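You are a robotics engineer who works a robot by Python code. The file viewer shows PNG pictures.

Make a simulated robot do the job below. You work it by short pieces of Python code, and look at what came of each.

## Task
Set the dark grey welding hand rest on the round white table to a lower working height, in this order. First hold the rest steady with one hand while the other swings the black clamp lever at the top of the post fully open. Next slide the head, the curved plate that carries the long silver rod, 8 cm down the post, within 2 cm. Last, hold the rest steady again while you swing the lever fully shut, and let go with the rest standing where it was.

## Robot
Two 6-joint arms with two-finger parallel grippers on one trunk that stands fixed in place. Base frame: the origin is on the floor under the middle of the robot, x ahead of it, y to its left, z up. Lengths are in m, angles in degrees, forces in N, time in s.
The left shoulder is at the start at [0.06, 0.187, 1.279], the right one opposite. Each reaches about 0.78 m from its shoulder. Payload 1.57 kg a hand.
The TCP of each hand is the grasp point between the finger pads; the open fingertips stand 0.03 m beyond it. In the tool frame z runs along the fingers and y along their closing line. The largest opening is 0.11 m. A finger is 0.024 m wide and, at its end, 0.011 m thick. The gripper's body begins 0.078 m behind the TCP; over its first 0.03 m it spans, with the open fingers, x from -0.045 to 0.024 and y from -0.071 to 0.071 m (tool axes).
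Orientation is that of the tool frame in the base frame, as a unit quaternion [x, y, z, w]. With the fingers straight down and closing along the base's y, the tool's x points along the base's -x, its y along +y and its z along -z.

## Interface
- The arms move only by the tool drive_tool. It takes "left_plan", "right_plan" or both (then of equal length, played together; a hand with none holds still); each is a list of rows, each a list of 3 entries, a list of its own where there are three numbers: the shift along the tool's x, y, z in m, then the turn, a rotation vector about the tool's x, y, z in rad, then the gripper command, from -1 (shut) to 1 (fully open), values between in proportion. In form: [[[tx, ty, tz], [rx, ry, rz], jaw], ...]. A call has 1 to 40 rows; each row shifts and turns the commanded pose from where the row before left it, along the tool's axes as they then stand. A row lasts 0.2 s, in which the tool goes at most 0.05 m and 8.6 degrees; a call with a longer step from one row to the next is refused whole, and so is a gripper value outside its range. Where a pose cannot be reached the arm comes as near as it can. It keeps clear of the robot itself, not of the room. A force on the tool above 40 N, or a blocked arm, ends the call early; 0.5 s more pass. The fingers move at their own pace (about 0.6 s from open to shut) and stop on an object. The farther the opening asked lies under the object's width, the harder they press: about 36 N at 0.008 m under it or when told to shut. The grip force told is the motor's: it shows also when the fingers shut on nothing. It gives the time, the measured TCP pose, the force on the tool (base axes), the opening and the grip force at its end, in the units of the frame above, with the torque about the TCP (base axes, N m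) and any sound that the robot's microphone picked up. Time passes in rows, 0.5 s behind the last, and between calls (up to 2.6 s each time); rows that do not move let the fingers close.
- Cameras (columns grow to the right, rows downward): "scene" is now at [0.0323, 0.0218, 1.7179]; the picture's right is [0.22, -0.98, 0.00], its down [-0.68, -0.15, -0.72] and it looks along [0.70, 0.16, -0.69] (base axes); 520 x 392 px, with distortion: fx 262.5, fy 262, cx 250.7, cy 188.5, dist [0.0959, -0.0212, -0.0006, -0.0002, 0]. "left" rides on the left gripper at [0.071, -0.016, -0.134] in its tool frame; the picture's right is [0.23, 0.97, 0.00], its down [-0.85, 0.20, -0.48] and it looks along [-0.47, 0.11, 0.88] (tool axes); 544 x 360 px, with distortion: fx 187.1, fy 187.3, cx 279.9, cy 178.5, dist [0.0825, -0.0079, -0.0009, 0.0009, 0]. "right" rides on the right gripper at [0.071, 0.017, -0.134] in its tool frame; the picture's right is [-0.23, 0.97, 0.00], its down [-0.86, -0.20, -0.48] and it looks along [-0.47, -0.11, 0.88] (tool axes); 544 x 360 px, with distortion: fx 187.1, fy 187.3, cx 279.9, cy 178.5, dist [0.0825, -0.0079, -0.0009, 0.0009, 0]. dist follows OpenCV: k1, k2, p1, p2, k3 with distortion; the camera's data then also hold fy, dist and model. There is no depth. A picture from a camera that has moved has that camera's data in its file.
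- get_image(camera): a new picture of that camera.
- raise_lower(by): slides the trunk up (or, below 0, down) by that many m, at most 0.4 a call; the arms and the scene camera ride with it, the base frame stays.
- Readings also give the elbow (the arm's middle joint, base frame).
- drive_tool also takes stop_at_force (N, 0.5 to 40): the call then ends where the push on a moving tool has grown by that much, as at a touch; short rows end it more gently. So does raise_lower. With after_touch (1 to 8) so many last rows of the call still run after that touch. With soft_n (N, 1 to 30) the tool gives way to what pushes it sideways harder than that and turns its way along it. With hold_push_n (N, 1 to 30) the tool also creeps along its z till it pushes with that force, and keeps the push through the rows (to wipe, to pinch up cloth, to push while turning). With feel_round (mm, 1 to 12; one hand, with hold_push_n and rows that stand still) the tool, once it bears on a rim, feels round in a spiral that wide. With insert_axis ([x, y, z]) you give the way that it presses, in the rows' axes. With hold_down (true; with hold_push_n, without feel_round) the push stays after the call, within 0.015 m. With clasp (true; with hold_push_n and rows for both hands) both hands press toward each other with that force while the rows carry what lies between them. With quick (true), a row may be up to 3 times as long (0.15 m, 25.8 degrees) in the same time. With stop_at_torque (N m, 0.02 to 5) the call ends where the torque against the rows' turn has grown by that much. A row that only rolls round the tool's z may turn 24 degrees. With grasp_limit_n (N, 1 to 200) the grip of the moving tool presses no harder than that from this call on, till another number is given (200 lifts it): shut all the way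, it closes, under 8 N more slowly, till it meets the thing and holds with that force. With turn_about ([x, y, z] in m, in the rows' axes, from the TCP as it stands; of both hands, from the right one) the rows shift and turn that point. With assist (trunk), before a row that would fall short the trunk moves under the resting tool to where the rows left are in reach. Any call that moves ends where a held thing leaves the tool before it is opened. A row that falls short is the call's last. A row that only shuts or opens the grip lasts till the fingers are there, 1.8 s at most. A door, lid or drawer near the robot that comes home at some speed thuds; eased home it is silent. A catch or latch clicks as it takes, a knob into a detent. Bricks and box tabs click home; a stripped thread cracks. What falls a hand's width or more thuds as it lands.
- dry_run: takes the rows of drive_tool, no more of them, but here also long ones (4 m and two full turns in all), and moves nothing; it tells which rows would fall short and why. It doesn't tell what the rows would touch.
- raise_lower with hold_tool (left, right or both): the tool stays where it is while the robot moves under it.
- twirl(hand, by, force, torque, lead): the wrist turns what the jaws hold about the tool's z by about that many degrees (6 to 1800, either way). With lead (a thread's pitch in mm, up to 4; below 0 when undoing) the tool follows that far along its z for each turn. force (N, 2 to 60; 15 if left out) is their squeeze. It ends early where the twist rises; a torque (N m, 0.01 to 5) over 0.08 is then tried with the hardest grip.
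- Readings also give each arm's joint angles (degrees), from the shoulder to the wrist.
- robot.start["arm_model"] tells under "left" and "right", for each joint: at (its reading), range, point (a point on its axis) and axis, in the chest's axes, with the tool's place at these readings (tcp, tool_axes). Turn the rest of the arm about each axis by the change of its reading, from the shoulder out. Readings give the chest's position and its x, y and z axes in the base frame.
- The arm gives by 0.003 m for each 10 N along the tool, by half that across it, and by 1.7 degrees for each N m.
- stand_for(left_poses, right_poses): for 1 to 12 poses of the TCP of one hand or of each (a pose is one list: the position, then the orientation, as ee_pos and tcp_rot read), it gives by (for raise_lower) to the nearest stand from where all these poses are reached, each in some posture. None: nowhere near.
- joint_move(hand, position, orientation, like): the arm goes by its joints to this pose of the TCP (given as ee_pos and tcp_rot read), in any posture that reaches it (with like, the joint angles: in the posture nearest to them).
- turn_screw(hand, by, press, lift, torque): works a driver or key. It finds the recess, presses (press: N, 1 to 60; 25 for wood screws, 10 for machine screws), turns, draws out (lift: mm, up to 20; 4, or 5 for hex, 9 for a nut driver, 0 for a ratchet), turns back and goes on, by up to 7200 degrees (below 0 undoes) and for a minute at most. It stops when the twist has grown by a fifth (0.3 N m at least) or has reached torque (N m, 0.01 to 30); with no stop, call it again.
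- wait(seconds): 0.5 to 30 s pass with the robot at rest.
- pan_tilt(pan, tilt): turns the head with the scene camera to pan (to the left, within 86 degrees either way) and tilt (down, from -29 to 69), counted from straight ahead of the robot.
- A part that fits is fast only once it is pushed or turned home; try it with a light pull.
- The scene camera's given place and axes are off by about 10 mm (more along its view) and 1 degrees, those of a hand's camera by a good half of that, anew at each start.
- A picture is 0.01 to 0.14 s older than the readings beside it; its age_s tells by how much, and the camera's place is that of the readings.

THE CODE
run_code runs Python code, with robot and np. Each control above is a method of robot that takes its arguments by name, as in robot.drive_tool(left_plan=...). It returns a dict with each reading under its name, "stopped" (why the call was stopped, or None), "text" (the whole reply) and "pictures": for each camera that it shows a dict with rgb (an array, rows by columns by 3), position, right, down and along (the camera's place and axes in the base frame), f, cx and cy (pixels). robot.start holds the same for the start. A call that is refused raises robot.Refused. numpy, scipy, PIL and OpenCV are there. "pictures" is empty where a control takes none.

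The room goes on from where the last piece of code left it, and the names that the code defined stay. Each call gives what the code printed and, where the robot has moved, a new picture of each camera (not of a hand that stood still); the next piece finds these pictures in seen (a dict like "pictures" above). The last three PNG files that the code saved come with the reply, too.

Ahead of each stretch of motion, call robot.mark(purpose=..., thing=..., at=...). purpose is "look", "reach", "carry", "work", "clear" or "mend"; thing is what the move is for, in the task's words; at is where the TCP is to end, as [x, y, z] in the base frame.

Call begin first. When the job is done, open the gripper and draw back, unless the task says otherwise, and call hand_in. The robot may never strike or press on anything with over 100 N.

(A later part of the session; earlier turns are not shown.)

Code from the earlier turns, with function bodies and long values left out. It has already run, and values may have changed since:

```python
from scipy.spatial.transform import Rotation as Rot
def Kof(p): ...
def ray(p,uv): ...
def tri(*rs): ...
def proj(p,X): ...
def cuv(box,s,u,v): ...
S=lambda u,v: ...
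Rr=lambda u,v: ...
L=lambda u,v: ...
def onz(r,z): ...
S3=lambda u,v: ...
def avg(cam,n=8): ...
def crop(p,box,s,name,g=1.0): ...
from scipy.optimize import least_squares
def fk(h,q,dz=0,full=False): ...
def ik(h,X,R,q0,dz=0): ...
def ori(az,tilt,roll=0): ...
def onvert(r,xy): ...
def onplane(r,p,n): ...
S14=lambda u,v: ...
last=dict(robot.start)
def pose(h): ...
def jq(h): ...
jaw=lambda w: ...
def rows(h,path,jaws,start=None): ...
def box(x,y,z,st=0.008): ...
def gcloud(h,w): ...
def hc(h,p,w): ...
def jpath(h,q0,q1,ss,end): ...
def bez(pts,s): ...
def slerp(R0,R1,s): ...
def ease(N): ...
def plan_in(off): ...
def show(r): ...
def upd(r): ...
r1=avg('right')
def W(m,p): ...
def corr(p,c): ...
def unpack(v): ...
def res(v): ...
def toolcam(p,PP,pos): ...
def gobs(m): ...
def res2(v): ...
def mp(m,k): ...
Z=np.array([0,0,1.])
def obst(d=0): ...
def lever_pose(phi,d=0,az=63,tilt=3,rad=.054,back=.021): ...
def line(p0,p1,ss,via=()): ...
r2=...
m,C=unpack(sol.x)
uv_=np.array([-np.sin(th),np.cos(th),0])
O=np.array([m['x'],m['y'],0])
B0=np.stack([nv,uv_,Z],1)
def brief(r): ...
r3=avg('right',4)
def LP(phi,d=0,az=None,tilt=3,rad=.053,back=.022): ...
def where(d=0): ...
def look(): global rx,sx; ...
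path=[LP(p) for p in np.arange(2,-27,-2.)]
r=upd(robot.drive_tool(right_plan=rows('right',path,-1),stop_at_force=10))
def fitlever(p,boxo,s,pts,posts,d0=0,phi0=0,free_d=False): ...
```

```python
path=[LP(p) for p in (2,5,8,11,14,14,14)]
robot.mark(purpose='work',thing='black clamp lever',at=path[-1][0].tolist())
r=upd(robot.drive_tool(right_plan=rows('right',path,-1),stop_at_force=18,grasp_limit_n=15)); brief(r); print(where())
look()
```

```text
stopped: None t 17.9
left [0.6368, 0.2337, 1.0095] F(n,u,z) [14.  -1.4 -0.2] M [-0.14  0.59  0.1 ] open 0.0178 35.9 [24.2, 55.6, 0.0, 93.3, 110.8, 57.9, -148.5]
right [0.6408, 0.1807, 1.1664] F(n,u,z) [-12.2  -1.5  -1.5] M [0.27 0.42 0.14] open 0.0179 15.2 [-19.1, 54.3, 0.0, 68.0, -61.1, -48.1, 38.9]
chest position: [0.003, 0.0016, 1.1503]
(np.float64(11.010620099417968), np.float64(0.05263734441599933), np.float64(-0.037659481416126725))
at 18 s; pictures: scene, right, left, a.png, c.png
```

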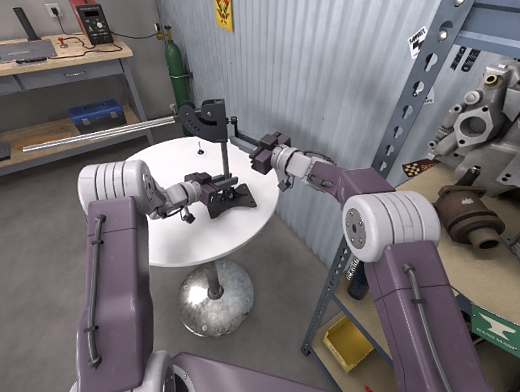

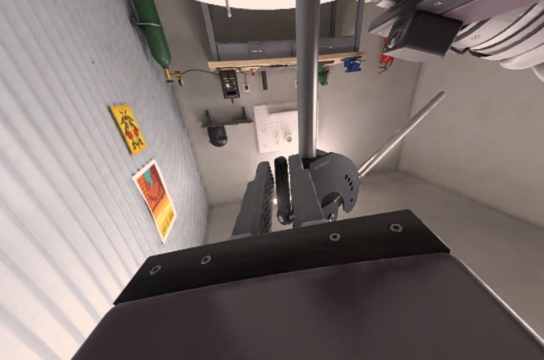

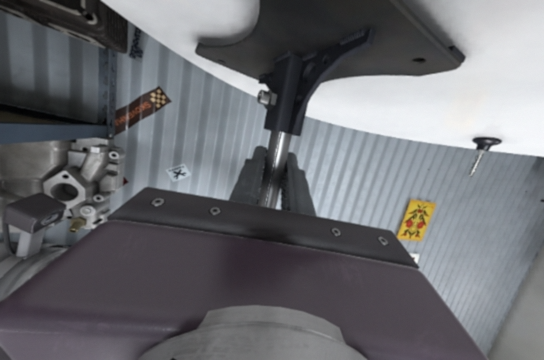

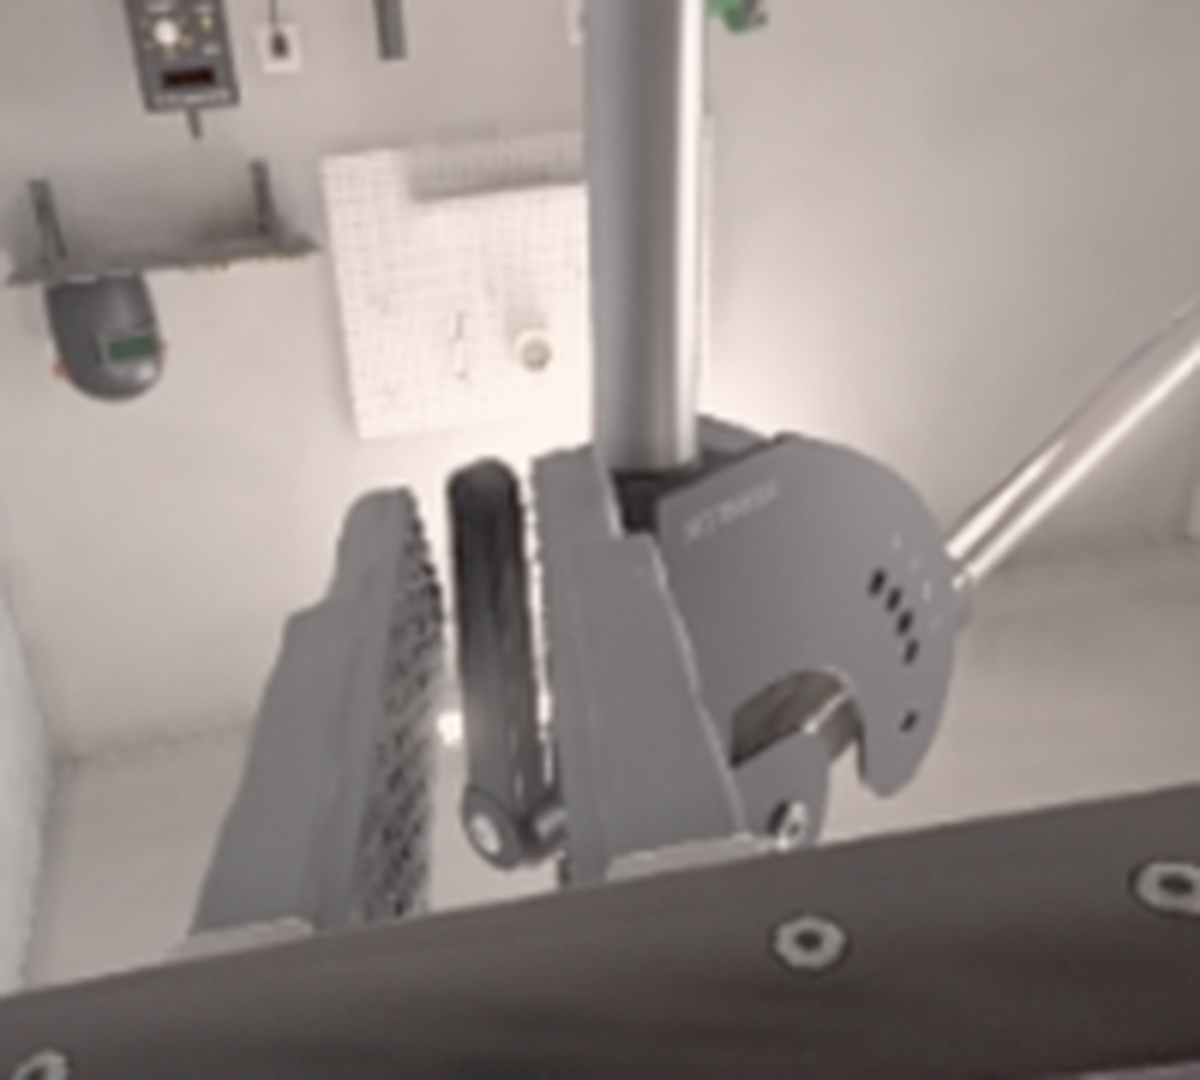

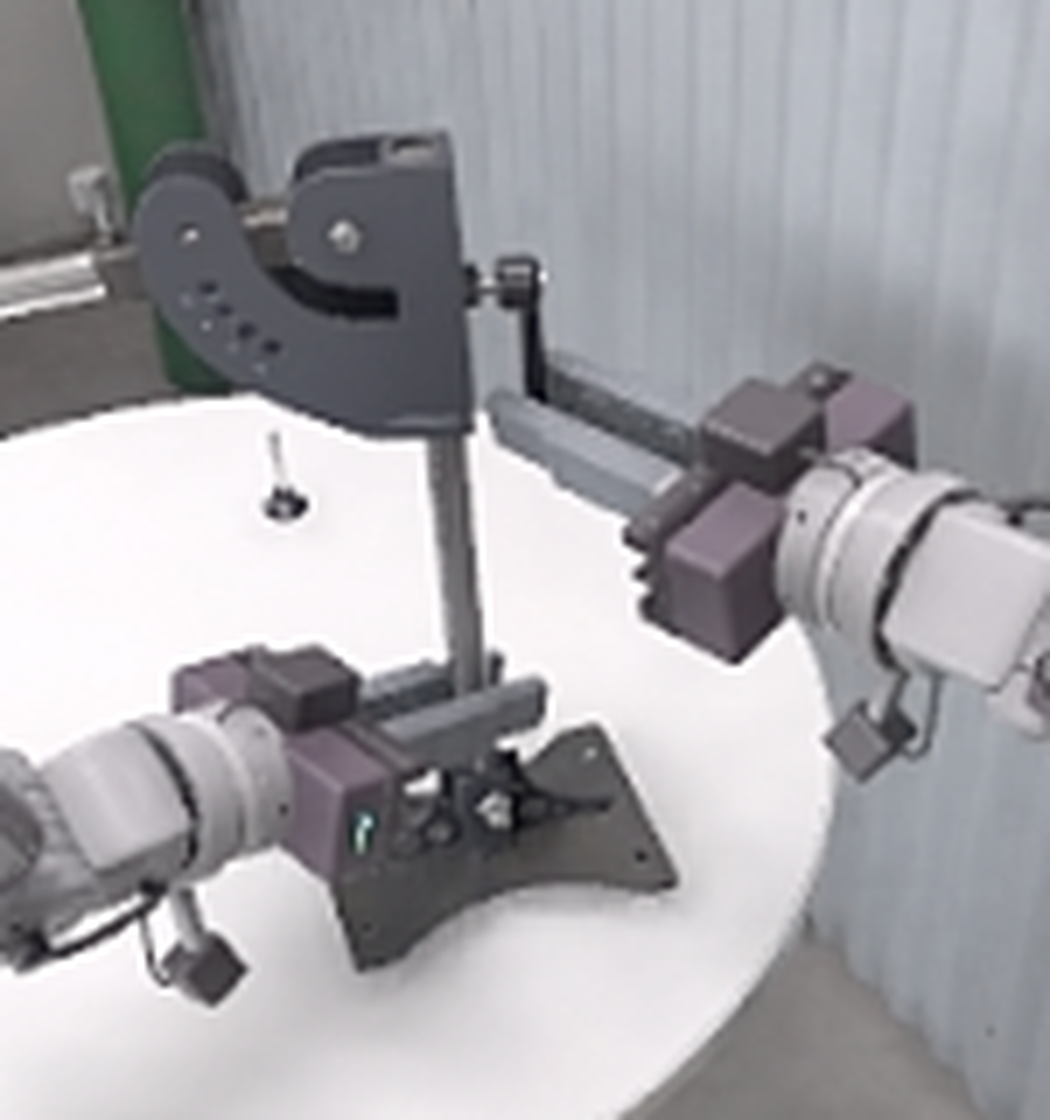

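```python
fitlever(rx,(200,80),6,dict(tip=(483,482),hub=(486,832),nb=(660,514),piv=(793,826),hole=(909,721)),[(644,10),(645,450)])
def hubM(d=0):
    X,R=pose('right'); hub=O-uv_*m['ut']+Z*(m['zl']-d)
    return (B0.T@(np.array(last['right_moment'])+np.cross(X-hub,last['right_ft_force']))).round(2)
print(hubM())
```

```text
shift [0.0092 0.0027 0.0028] rot [-1.1  2.5  2.2] lever 1.7 d -1.2926862707765447e-06 rms 0.71
[ 0.22  1.03 -0.04]
at 18 s; pictures: none, as the robot has not moved
```

```python
path=[LP(p) for p in (10,6,2,-2,-5,-8,-11,-14,-14,-14)]
robot.mark(purpose='work',thing='black clamp lever',at=path[-1][0].tolist())
r=upd(robot.drive_tool(right_plan=rows('right',path,-1,LP(14)))); brief(r); print(where(),hubM())
look()
```

```text
stopped: None t 20.1
left [0.6296, 0.2302, 1.0115] F(n,u,z) [-14.3  -4.5   3. ] M [ 0.16 -0.58 -0.17] open 0.0178 35.9 [24.5, 55.4, 0.0, 95.2, 111.4, 59.7, -152.4]
right [0.6241, 0.173, 1.1692] F(n,u,z) [17.3 -2.3 -1.1] M [-0.22 -0.34 -0.34] open 0.0188 14.9 [-19.2, 50.3, 0.0, 76.3, -57.5, -50.0, 51.9]
chest position: [0.0032, -0.0006, 1.1492]
(np.float64(-9.327853694087594), np.float64(0.049518410453911345), np.float64(-0.04074142971366547)) [-0.31 -1.2   0.03]
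at 20 s; pictures: scene, right, left, a.png, c.png
```

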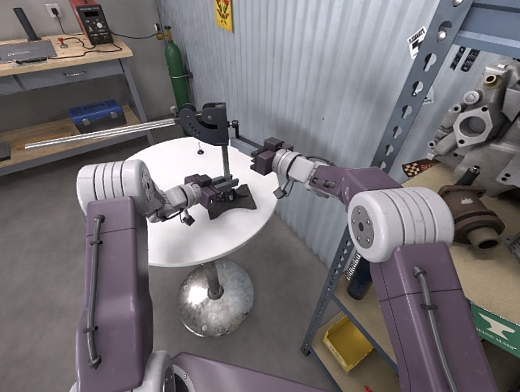

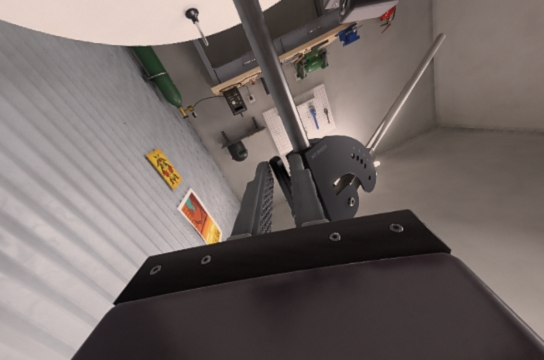

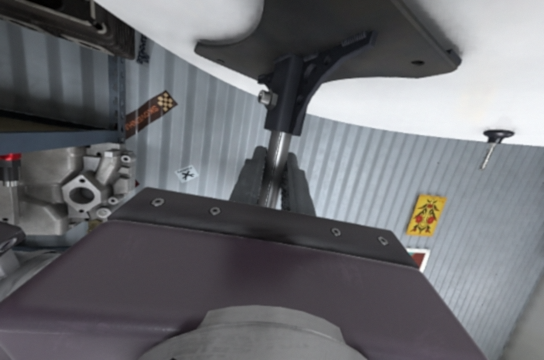

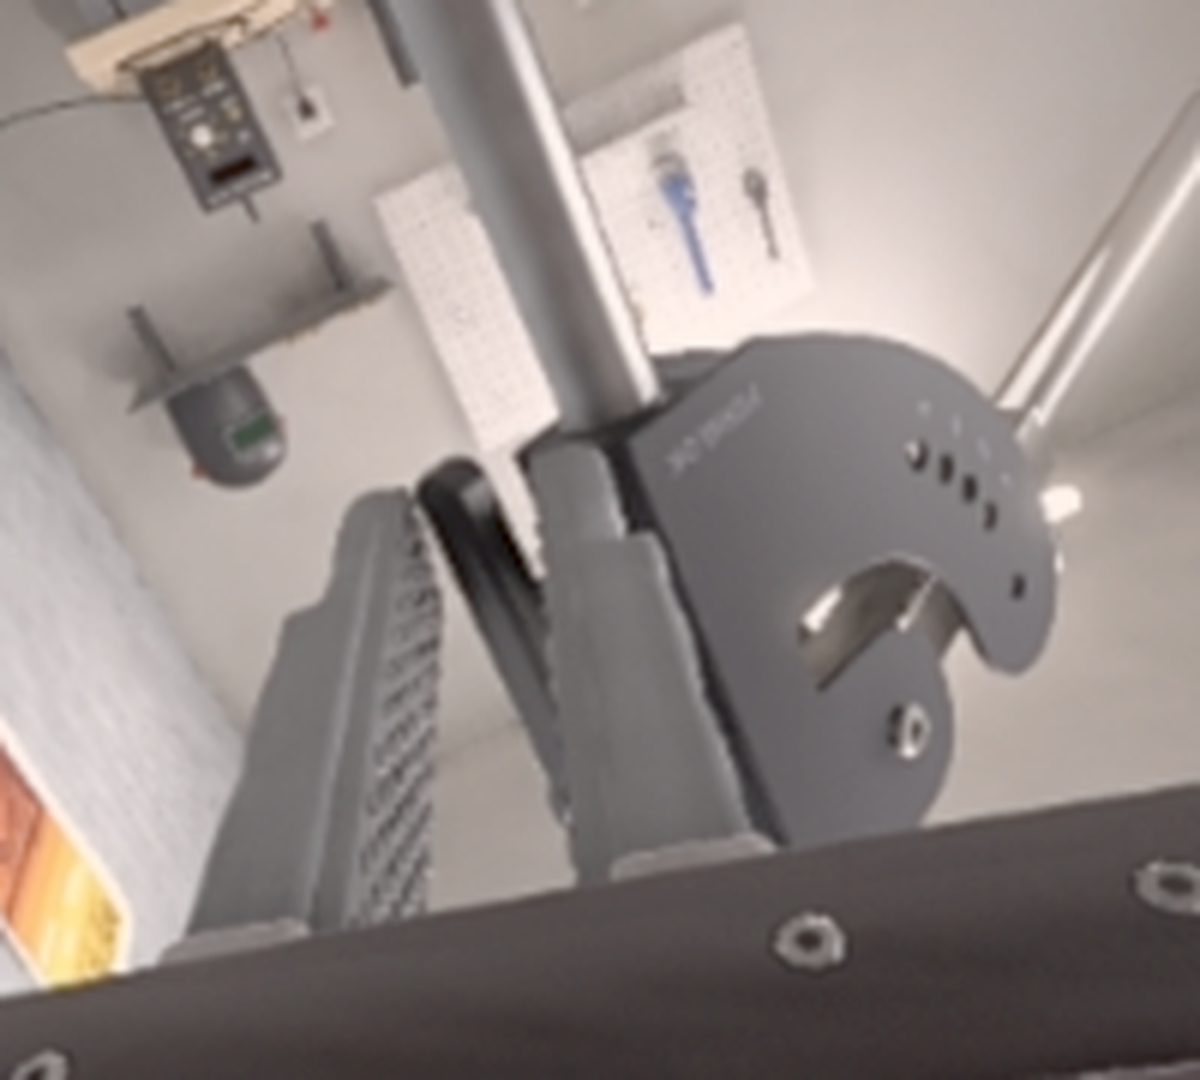

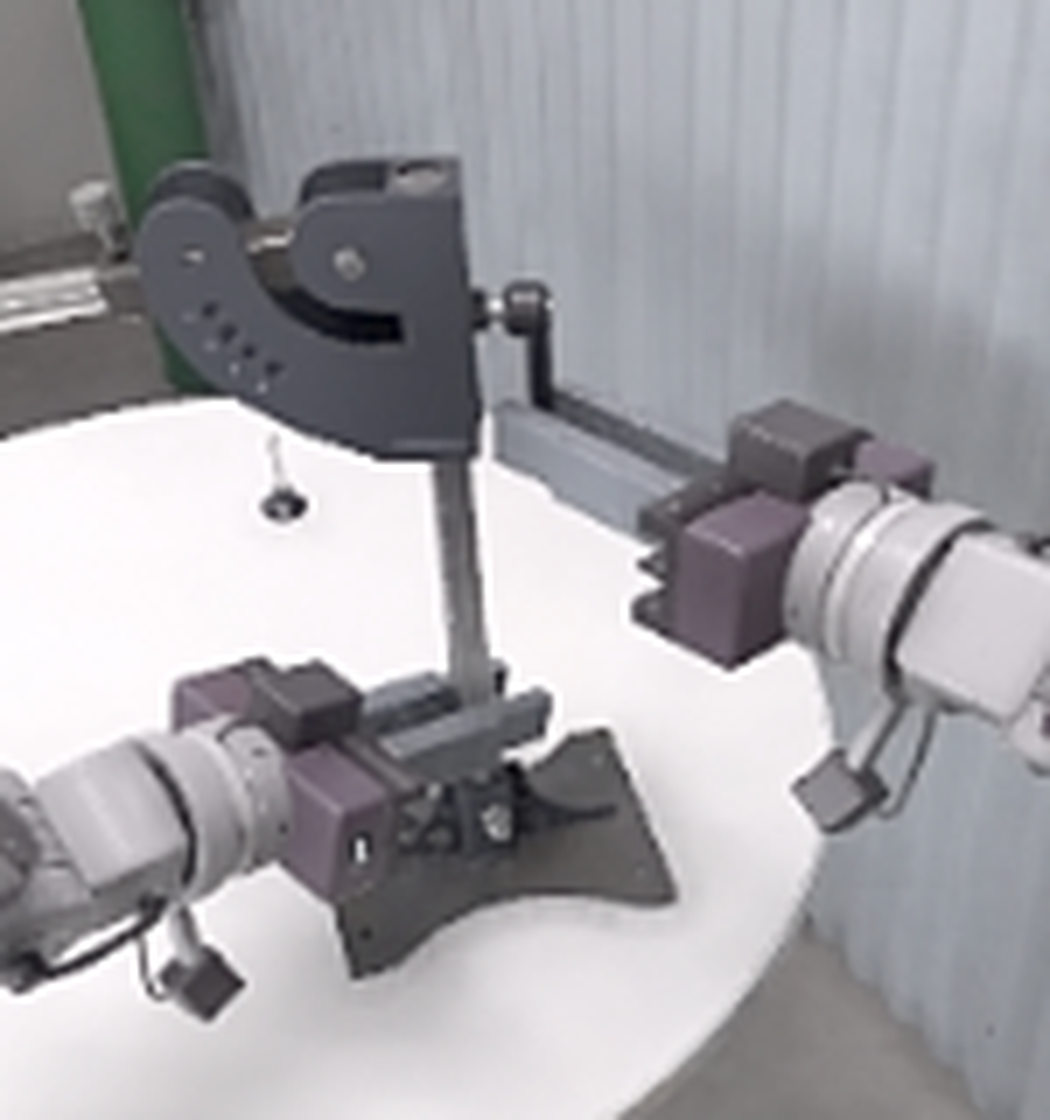

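```python
fitlever(rx,(200,80),6,dict(tip=(453,481),nb=(629,437),piv=(910,730),hole=(1018,586),s2=(820,690),s1=(798,630)),[(462,10),(603,395)])
fitlever(r3,(220,100),7,dict(tip=(410,418),nb=(620,412),piv=(850,772),hole=(983,631),s2=(763,717),s1=(752,643)),[(537,10),(592,350)])
rB=rx
crop(rx,(255,135,335,225),13,'a.png',0.5); crop(r3,(255,135,335,225),13,'b.png',0.5)
```

```text
shift [-0.0076 -0.0039 -0.0004] rot [-0.1 -0.1 -0.8] lever -1.2 d 1.5311589708986326e-07 rms 0.92
shift [ 0.0003 -0.0006 -0.0001] rot [-0.2  1.   0.8] lever 0.4 d 2.3138339965649093e-08 rms 0.51
at 20 s; pictures: a.png, b.png
```

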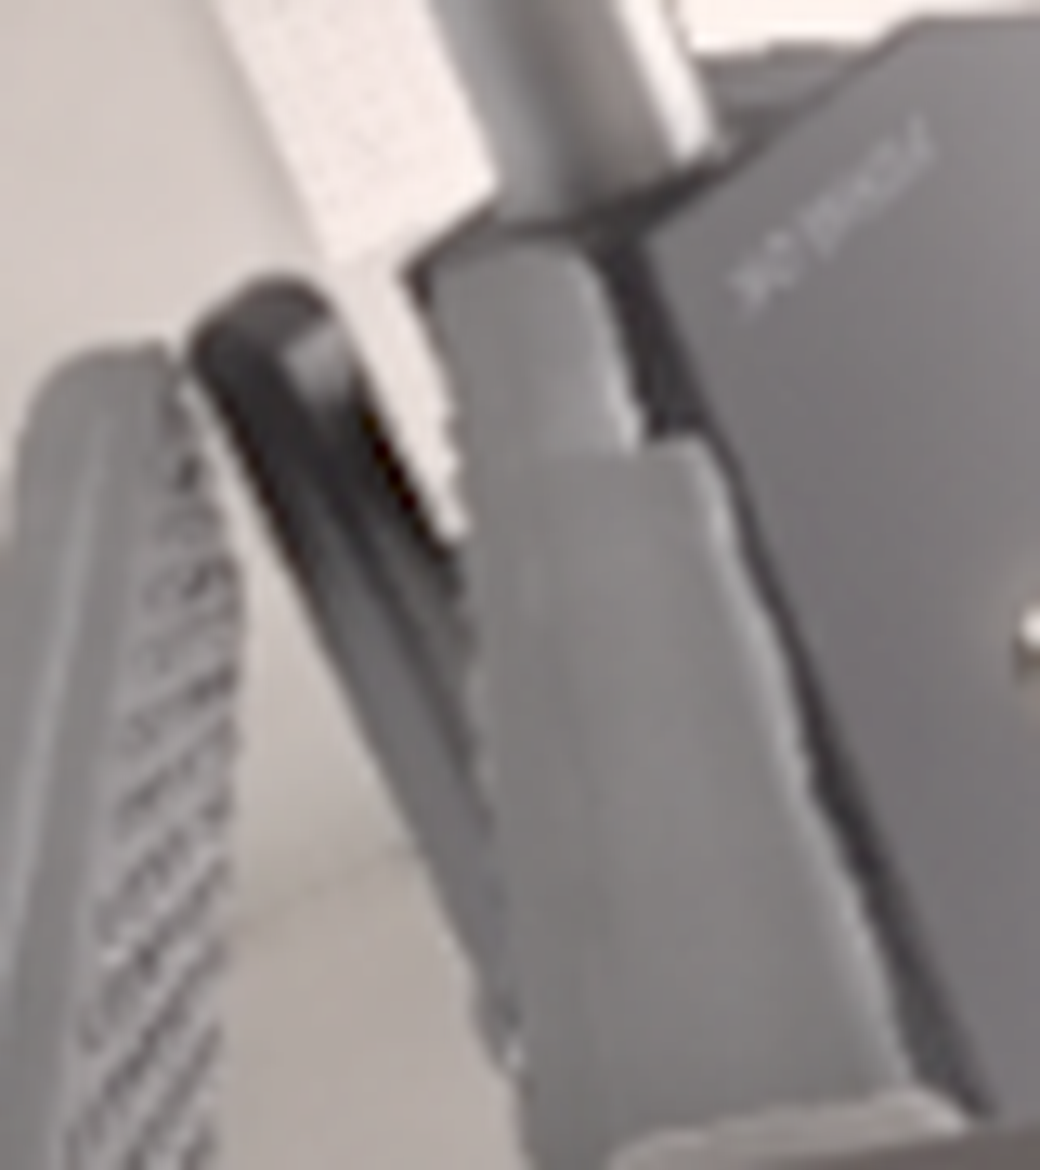

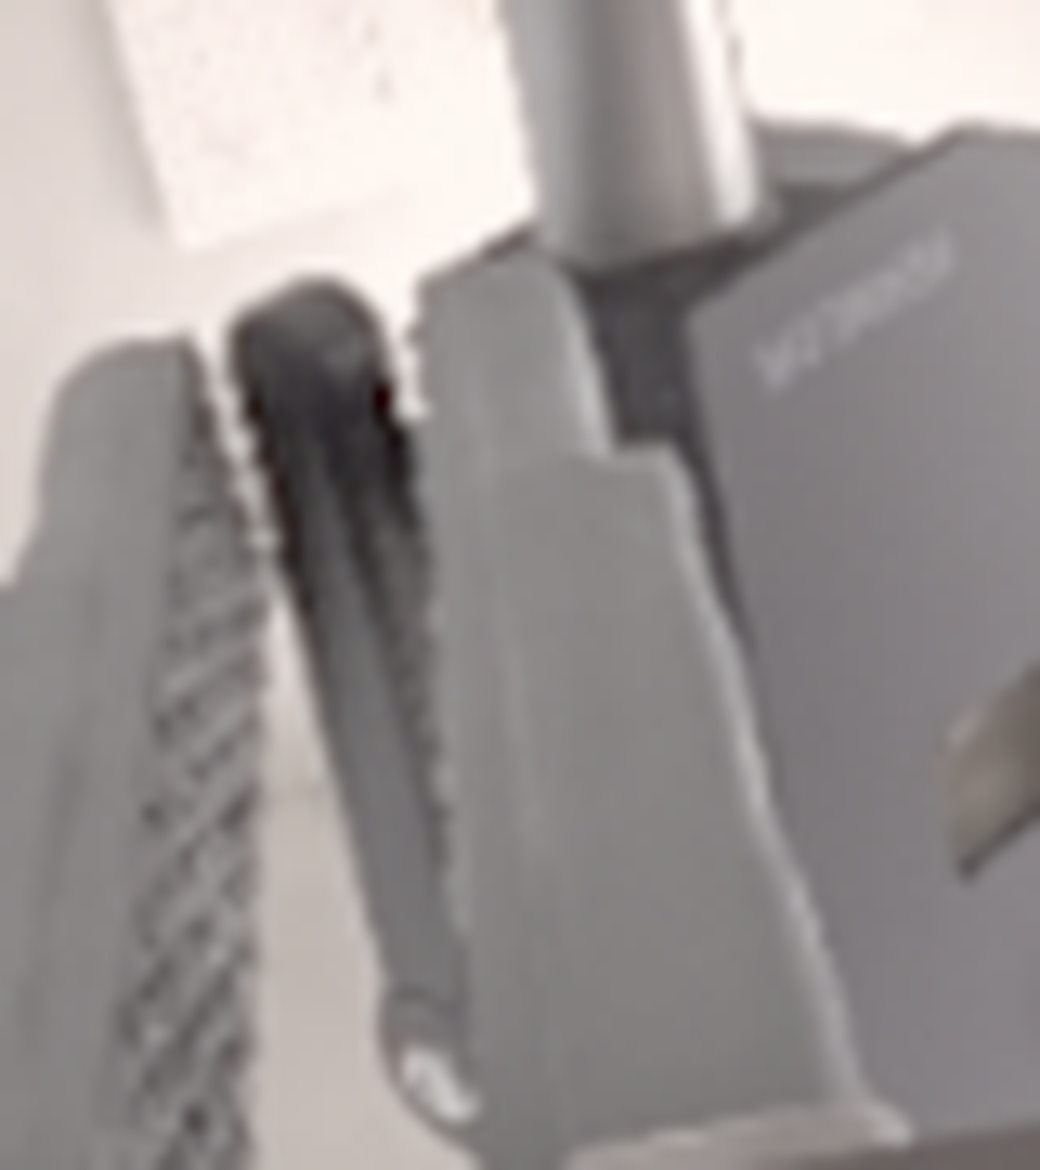

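```python
def off(p,o): return (p[0]+B0@np.array(o,float),p[1])
path=[off(LP(p),[0,-o,0]) for p,o in ((-10,0),(-6,0),(-2,0),(2,.001),(6,.002),(10,.004),(13,.005),(16,.006),(16,.006),(16,.006))]
robot.mark(purpose='work',thing='black clamp lever',at=path[-1][0].tolist())
r=upd(robot.drive_tool(right_plan=rows('right',path,-1,LP(-14)),grasp_limit_n=200)); brief(r); print(where(),hubM()); cmdR=path[-1]
look()
```

```text
stopped: None t 22.2
left [0.6371, 0.2343, 1.0096] F(n,u,z) [12.6 -5.5  0. ] M [0.07 0.31 0.23] open 0.0178 36.2 [23.9, 55.6, 0.0, 93.6, 111.5, 57.8, -149.6]
right [0.6419, 0.1797, 1.1662] F(n,u,z) [-11.2   6.   -4.8] M [0.77 0.65 0.15] open 0.0173 36.1 [-18.6, 54.8, 0.0, 67.1, -62.1, -48.7, 39.4]
chest position: [0.0034, 0.0015, 1.1492]
(np.float64(11.616269017374485), np.float64(0.05297176603394427), np.float64(-0.03872981298868092)) [ 1.15  1.2  -0.06]
at 22 s; pictures: scene, right, left, a.png, c.png
```

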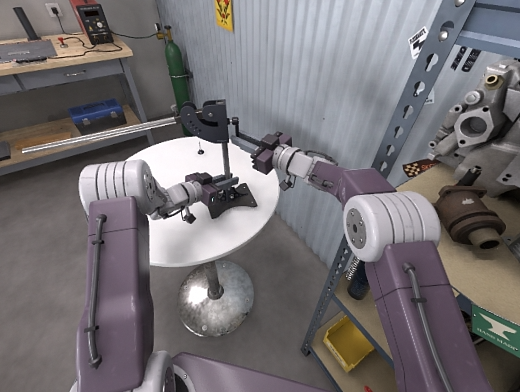

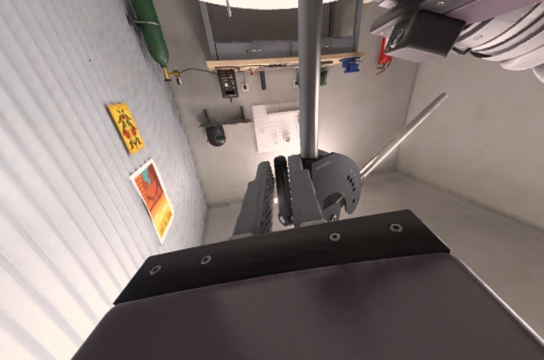

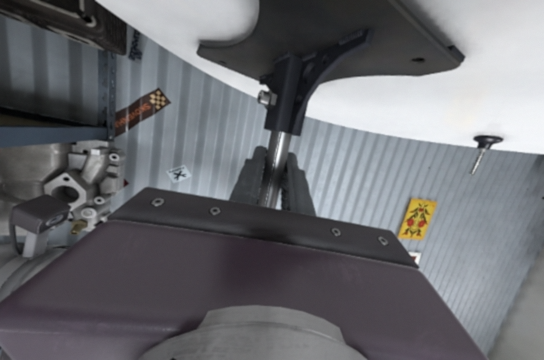

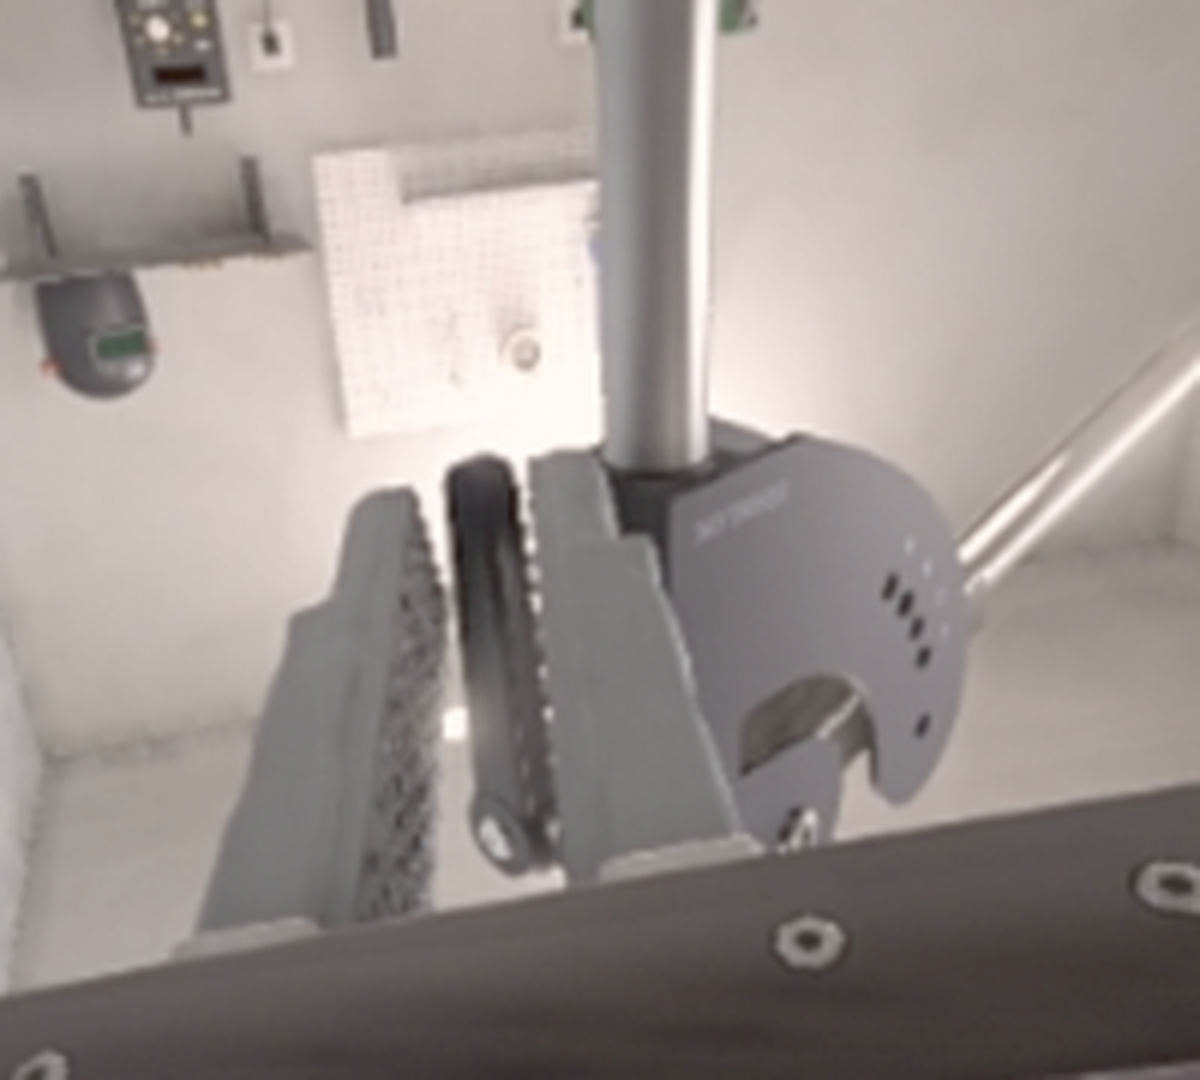

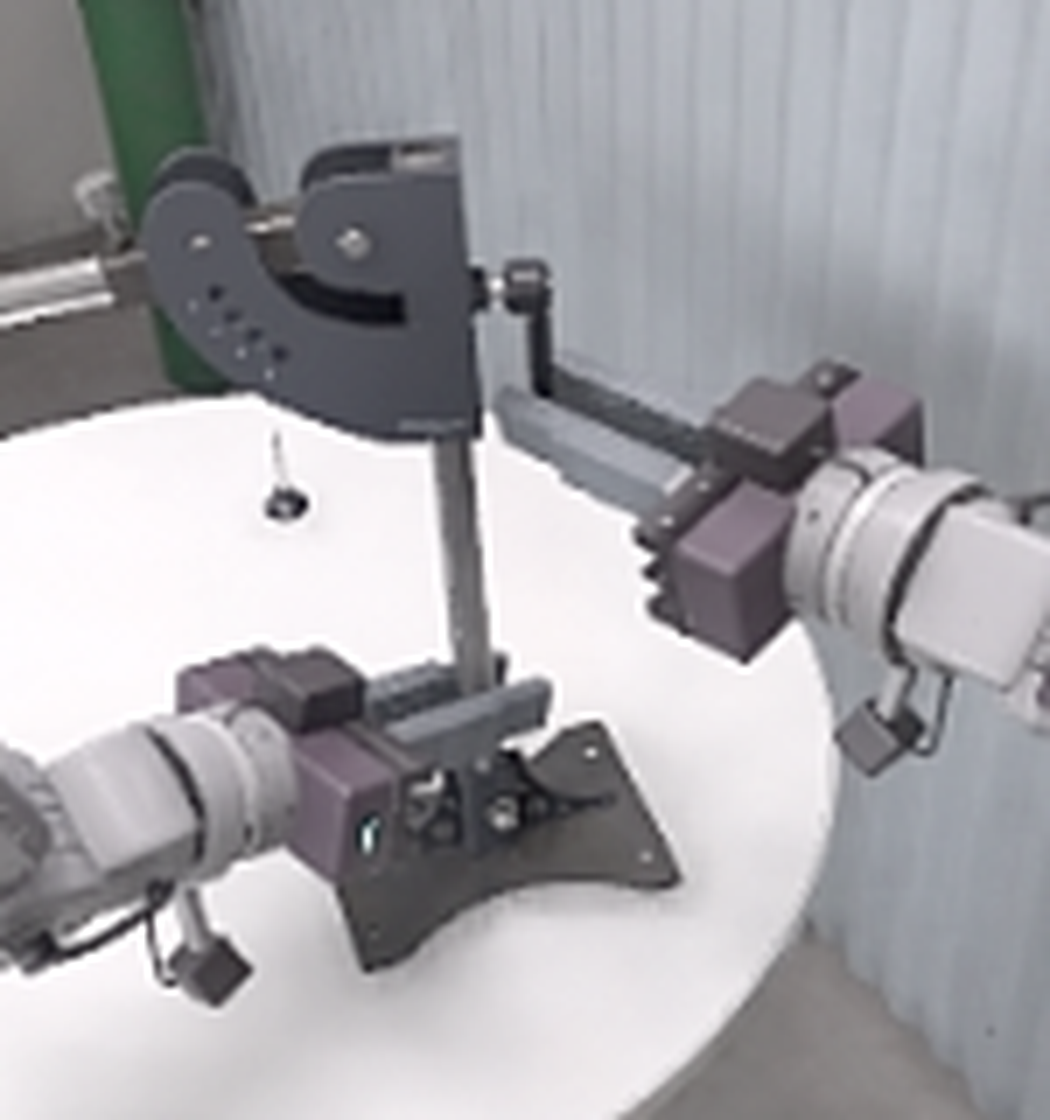

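```python
fitlever(rx,(200,80),6,dict(tip=(481,478),hub=(494,838),nb=(677,493),piv=(803,832),hole=(922,727)),[(656,10),(657,450)])
fitlever(rx,(200,80),6,dict(tip=(481,478),hub=(494,838),piv=(803,832),hole=(922,727)),[(656,10),(657,450)])
crop(rx,(255,135,335,225),13,'a.png',0.5)
```

```text
shift [ 0.0063 -0.003  -0.0016] rot [-0.5  1.4  1.9] lever 3.3 d 5.983474293989469e-07 rms 1.11
shift [ 0.0076 -0.0014  0.0003] rot [-0.8  1.7  3. ] lever 3.6 d -2.2127224968145598e-07 rms 0.53
at 22 s; pictures: a.png
```

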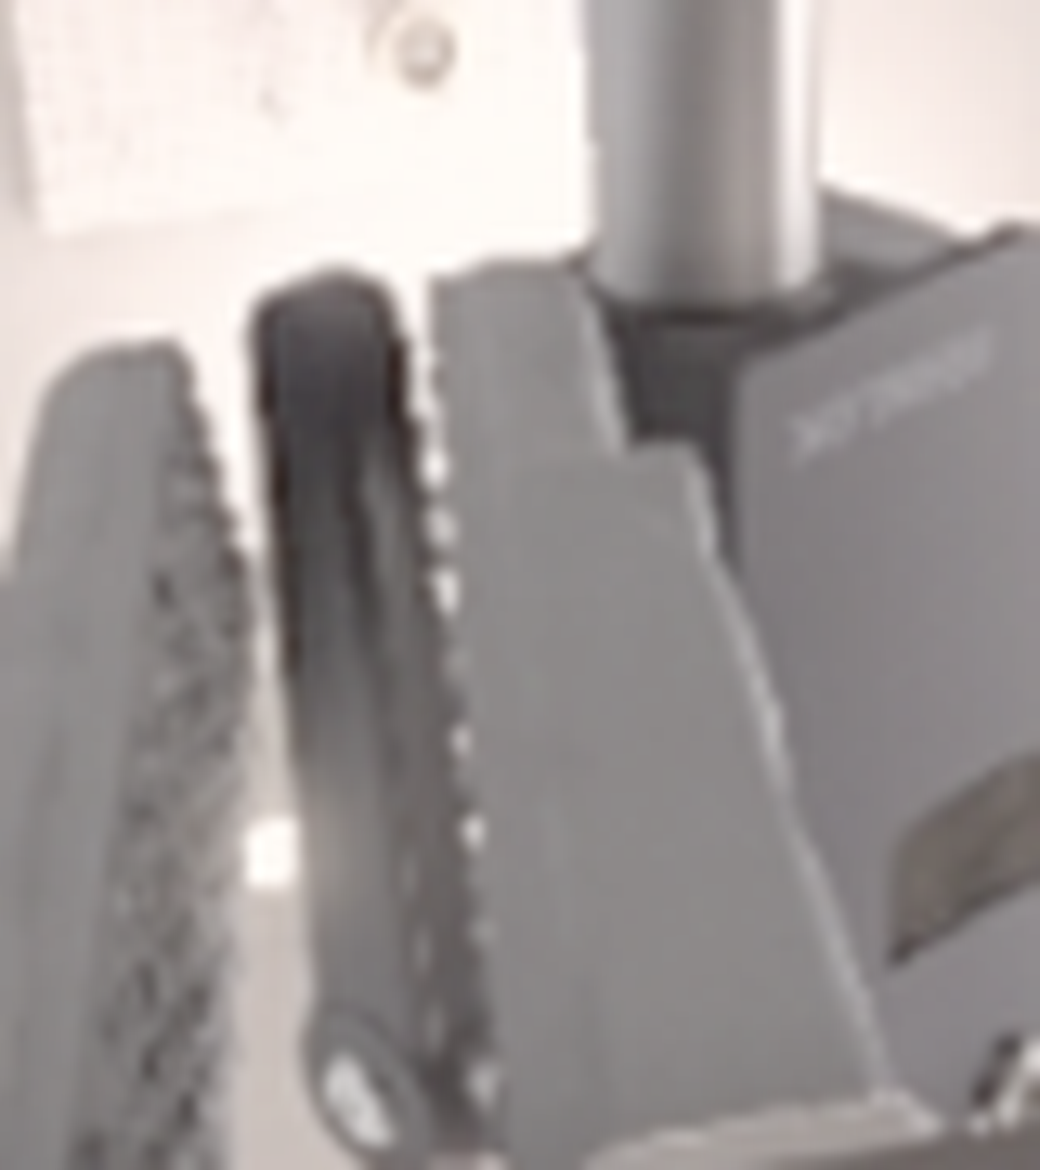

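```python
path=[off(LP(p),[n_,-o,0]) for p,n_,o in ((18,.001,.005),(20,.002,.004),(22,.003,.003),(24,.004,.002),(24,.004,.002),(24,.004,.002))]
robot.mark(purpose='work',thing='black clamp lever',at=path[-1][0].tolist())
r=upd(robot.drive_tool(right_plan=rows('right',path,-1,cmdR))); brief(r); print(where(),hubM()); cmdR=path[-1]
X,R=pose('right'); print('lag',B0.T@(cmdR[0]-X),np.degrees(Rot.from_matrix(R.T@cmdR[1]).as_rotvec()))
look()
```

```text
stopped: None t 23.7
left [0.6368, 0.2342, 1.0095] F(n,u,z) [ 9.8 -4.2 -0.2] M [-0.06  0.03  0.02] open 0.0178 35.7 [24.1, 55.7, 0.0, 93.7, 111.4, 58.4, -150.2]
right [0.6554, 0.1847, 1.1682] F(n,u,z) [-7.9  2.2 -6.7] M [0.63 0.41 0.13] open 0.0154 35.4 [-19.1, 56.9, 0.0, 62.3, -63.1, -46.3, 35.7]
chest position: [0.0042, 0.0015, 1.1481]
(np.float64(26.8328490016116), np.float64(0.055891138568142214), np.float64(-0.037692639596944945)) [0.84 0.86 0.03]
lag [ 0.     -0.0018  0.0014] [ 1.0468  0.1576 -1.7398]
at 24 s; pictures: scene, right, a.png, c.png
```

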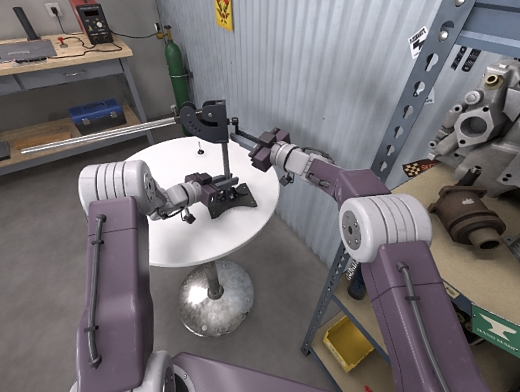

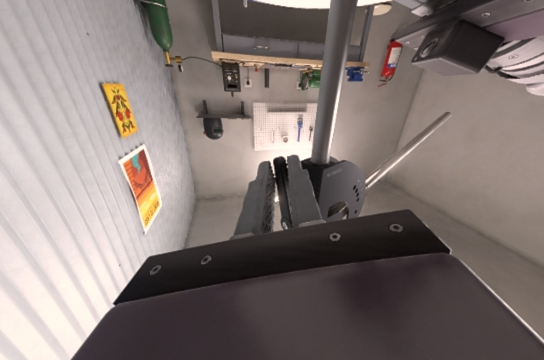

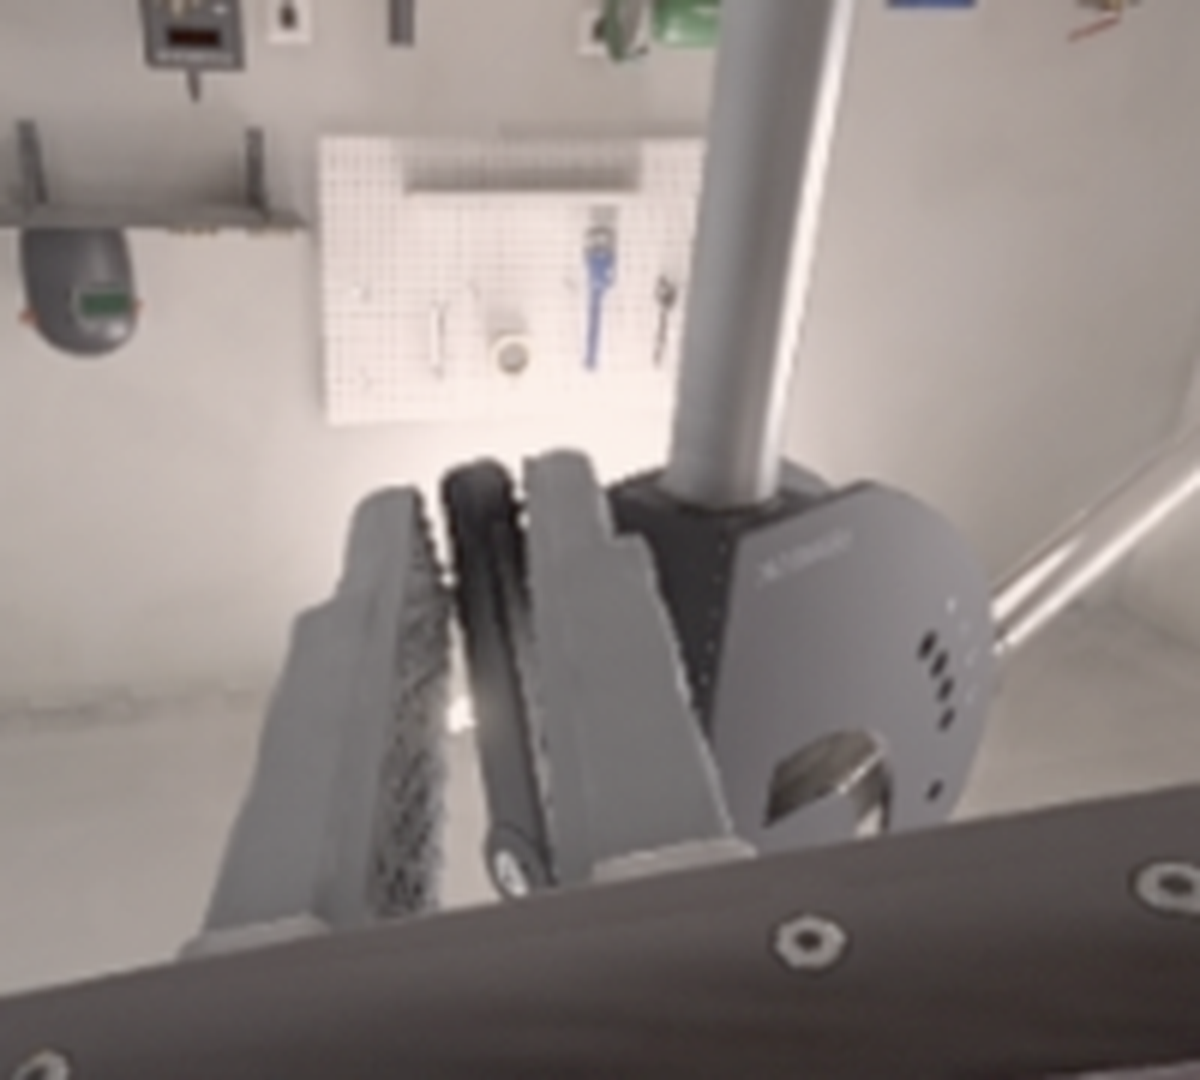

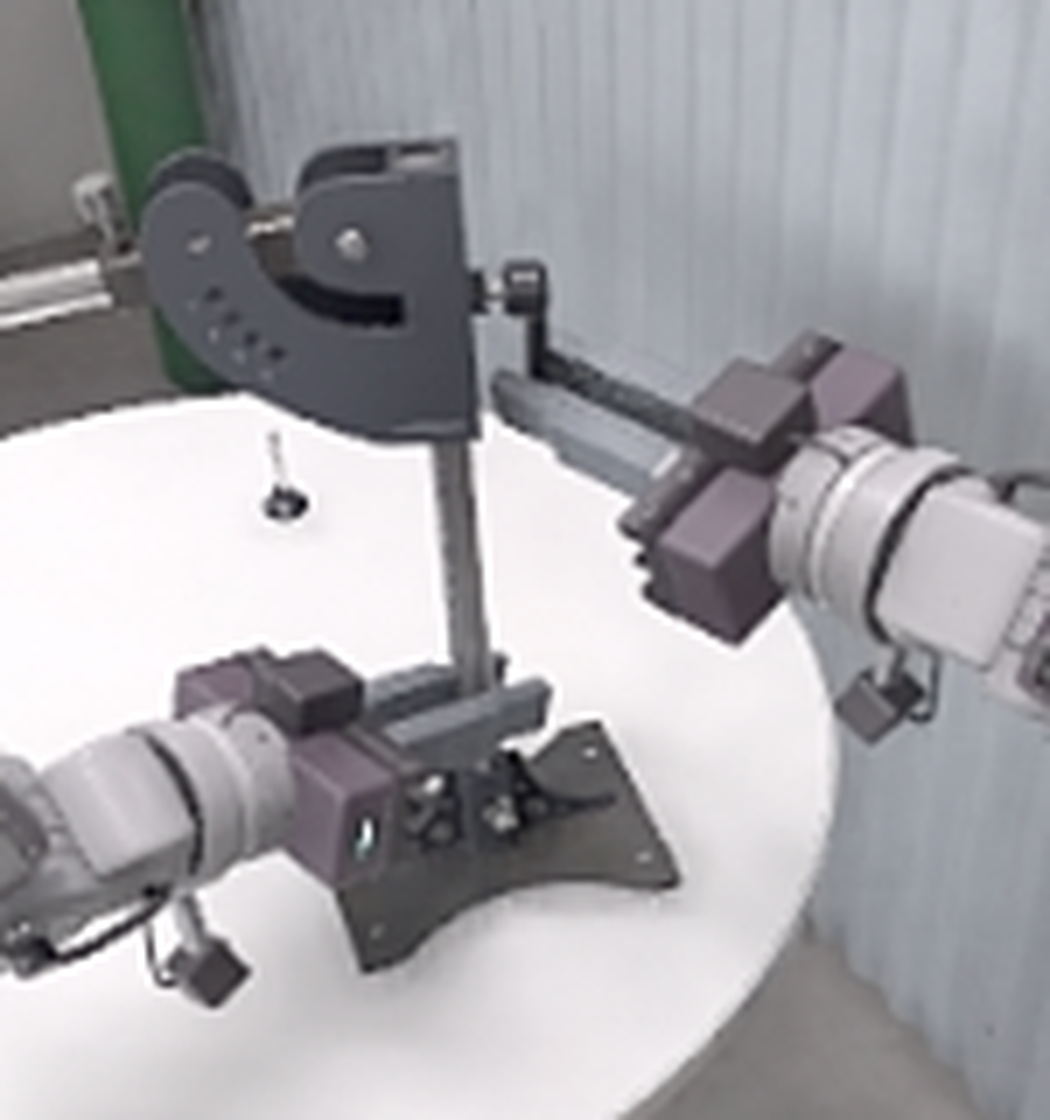

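```python
def swing(path,j=-1,d=0,**k):
    global cmdR
    robot.mark(purpose='work',thing='black clamp lever',at=path[-1][0].tolist())
    r=upd(robot.drive_tool(right_plan=rows('right',path,j,cmdR),**k)); brief(r); print(where(d),hubM(d)); cmdR=path[-1]
    X,R=pose('right'); print('lag',B0.T@(cmdR[0]-X),np.degrees(Rot.from_matrix(R.T@cmdR[1]).as_rotvec()))
    if r['stopped']: cmdR=pose('right')
    return r
path=[off(LP(p),[np.interp(p,[24,70],[.004,.003]),np.interp(p,[24,70],[-.002,0]),np.interp(p,[24,70],[0,.001])]) for p in list(range(28,69,4))+[68,68]]
r=swing(path,grasp_limit_n=22,stop_at_force=16)
look()
```

```text
stopped: None t 26.6
left [0.6341, 0.2307, 1.0088] F(n,u,z) [ 1.8 -4.7 -0.7] M [ 0.09 -0.   -0.11] open 0.0178 35.8 [24.2, 55.6, 0.0, 94.1, 111.3, 58.7, -150.8]
right [0.6825, 0.1925, 1.1988] F(n,u,z) [-1.5 -0.3 -7.5] M [-0.16 -0.29  0.01] open 0.0146 21.3 [-20.3, 60.3, 0.0, 47.9, -70.5, -38.3, 2.6]
chest position: [0.0042, 0.0013, 1.1481]
(np.float64(70.52943129444022), np.float64(0.05762010836230416), np.float64(-0.03829506248608774)) [-0.06  0.02 -0.02]
lag [-0.0022  0.0005  0.0003] [0.1387 0.3141 0.3749]
at 27 s; pictures: scene, right, a.png, c.png
```

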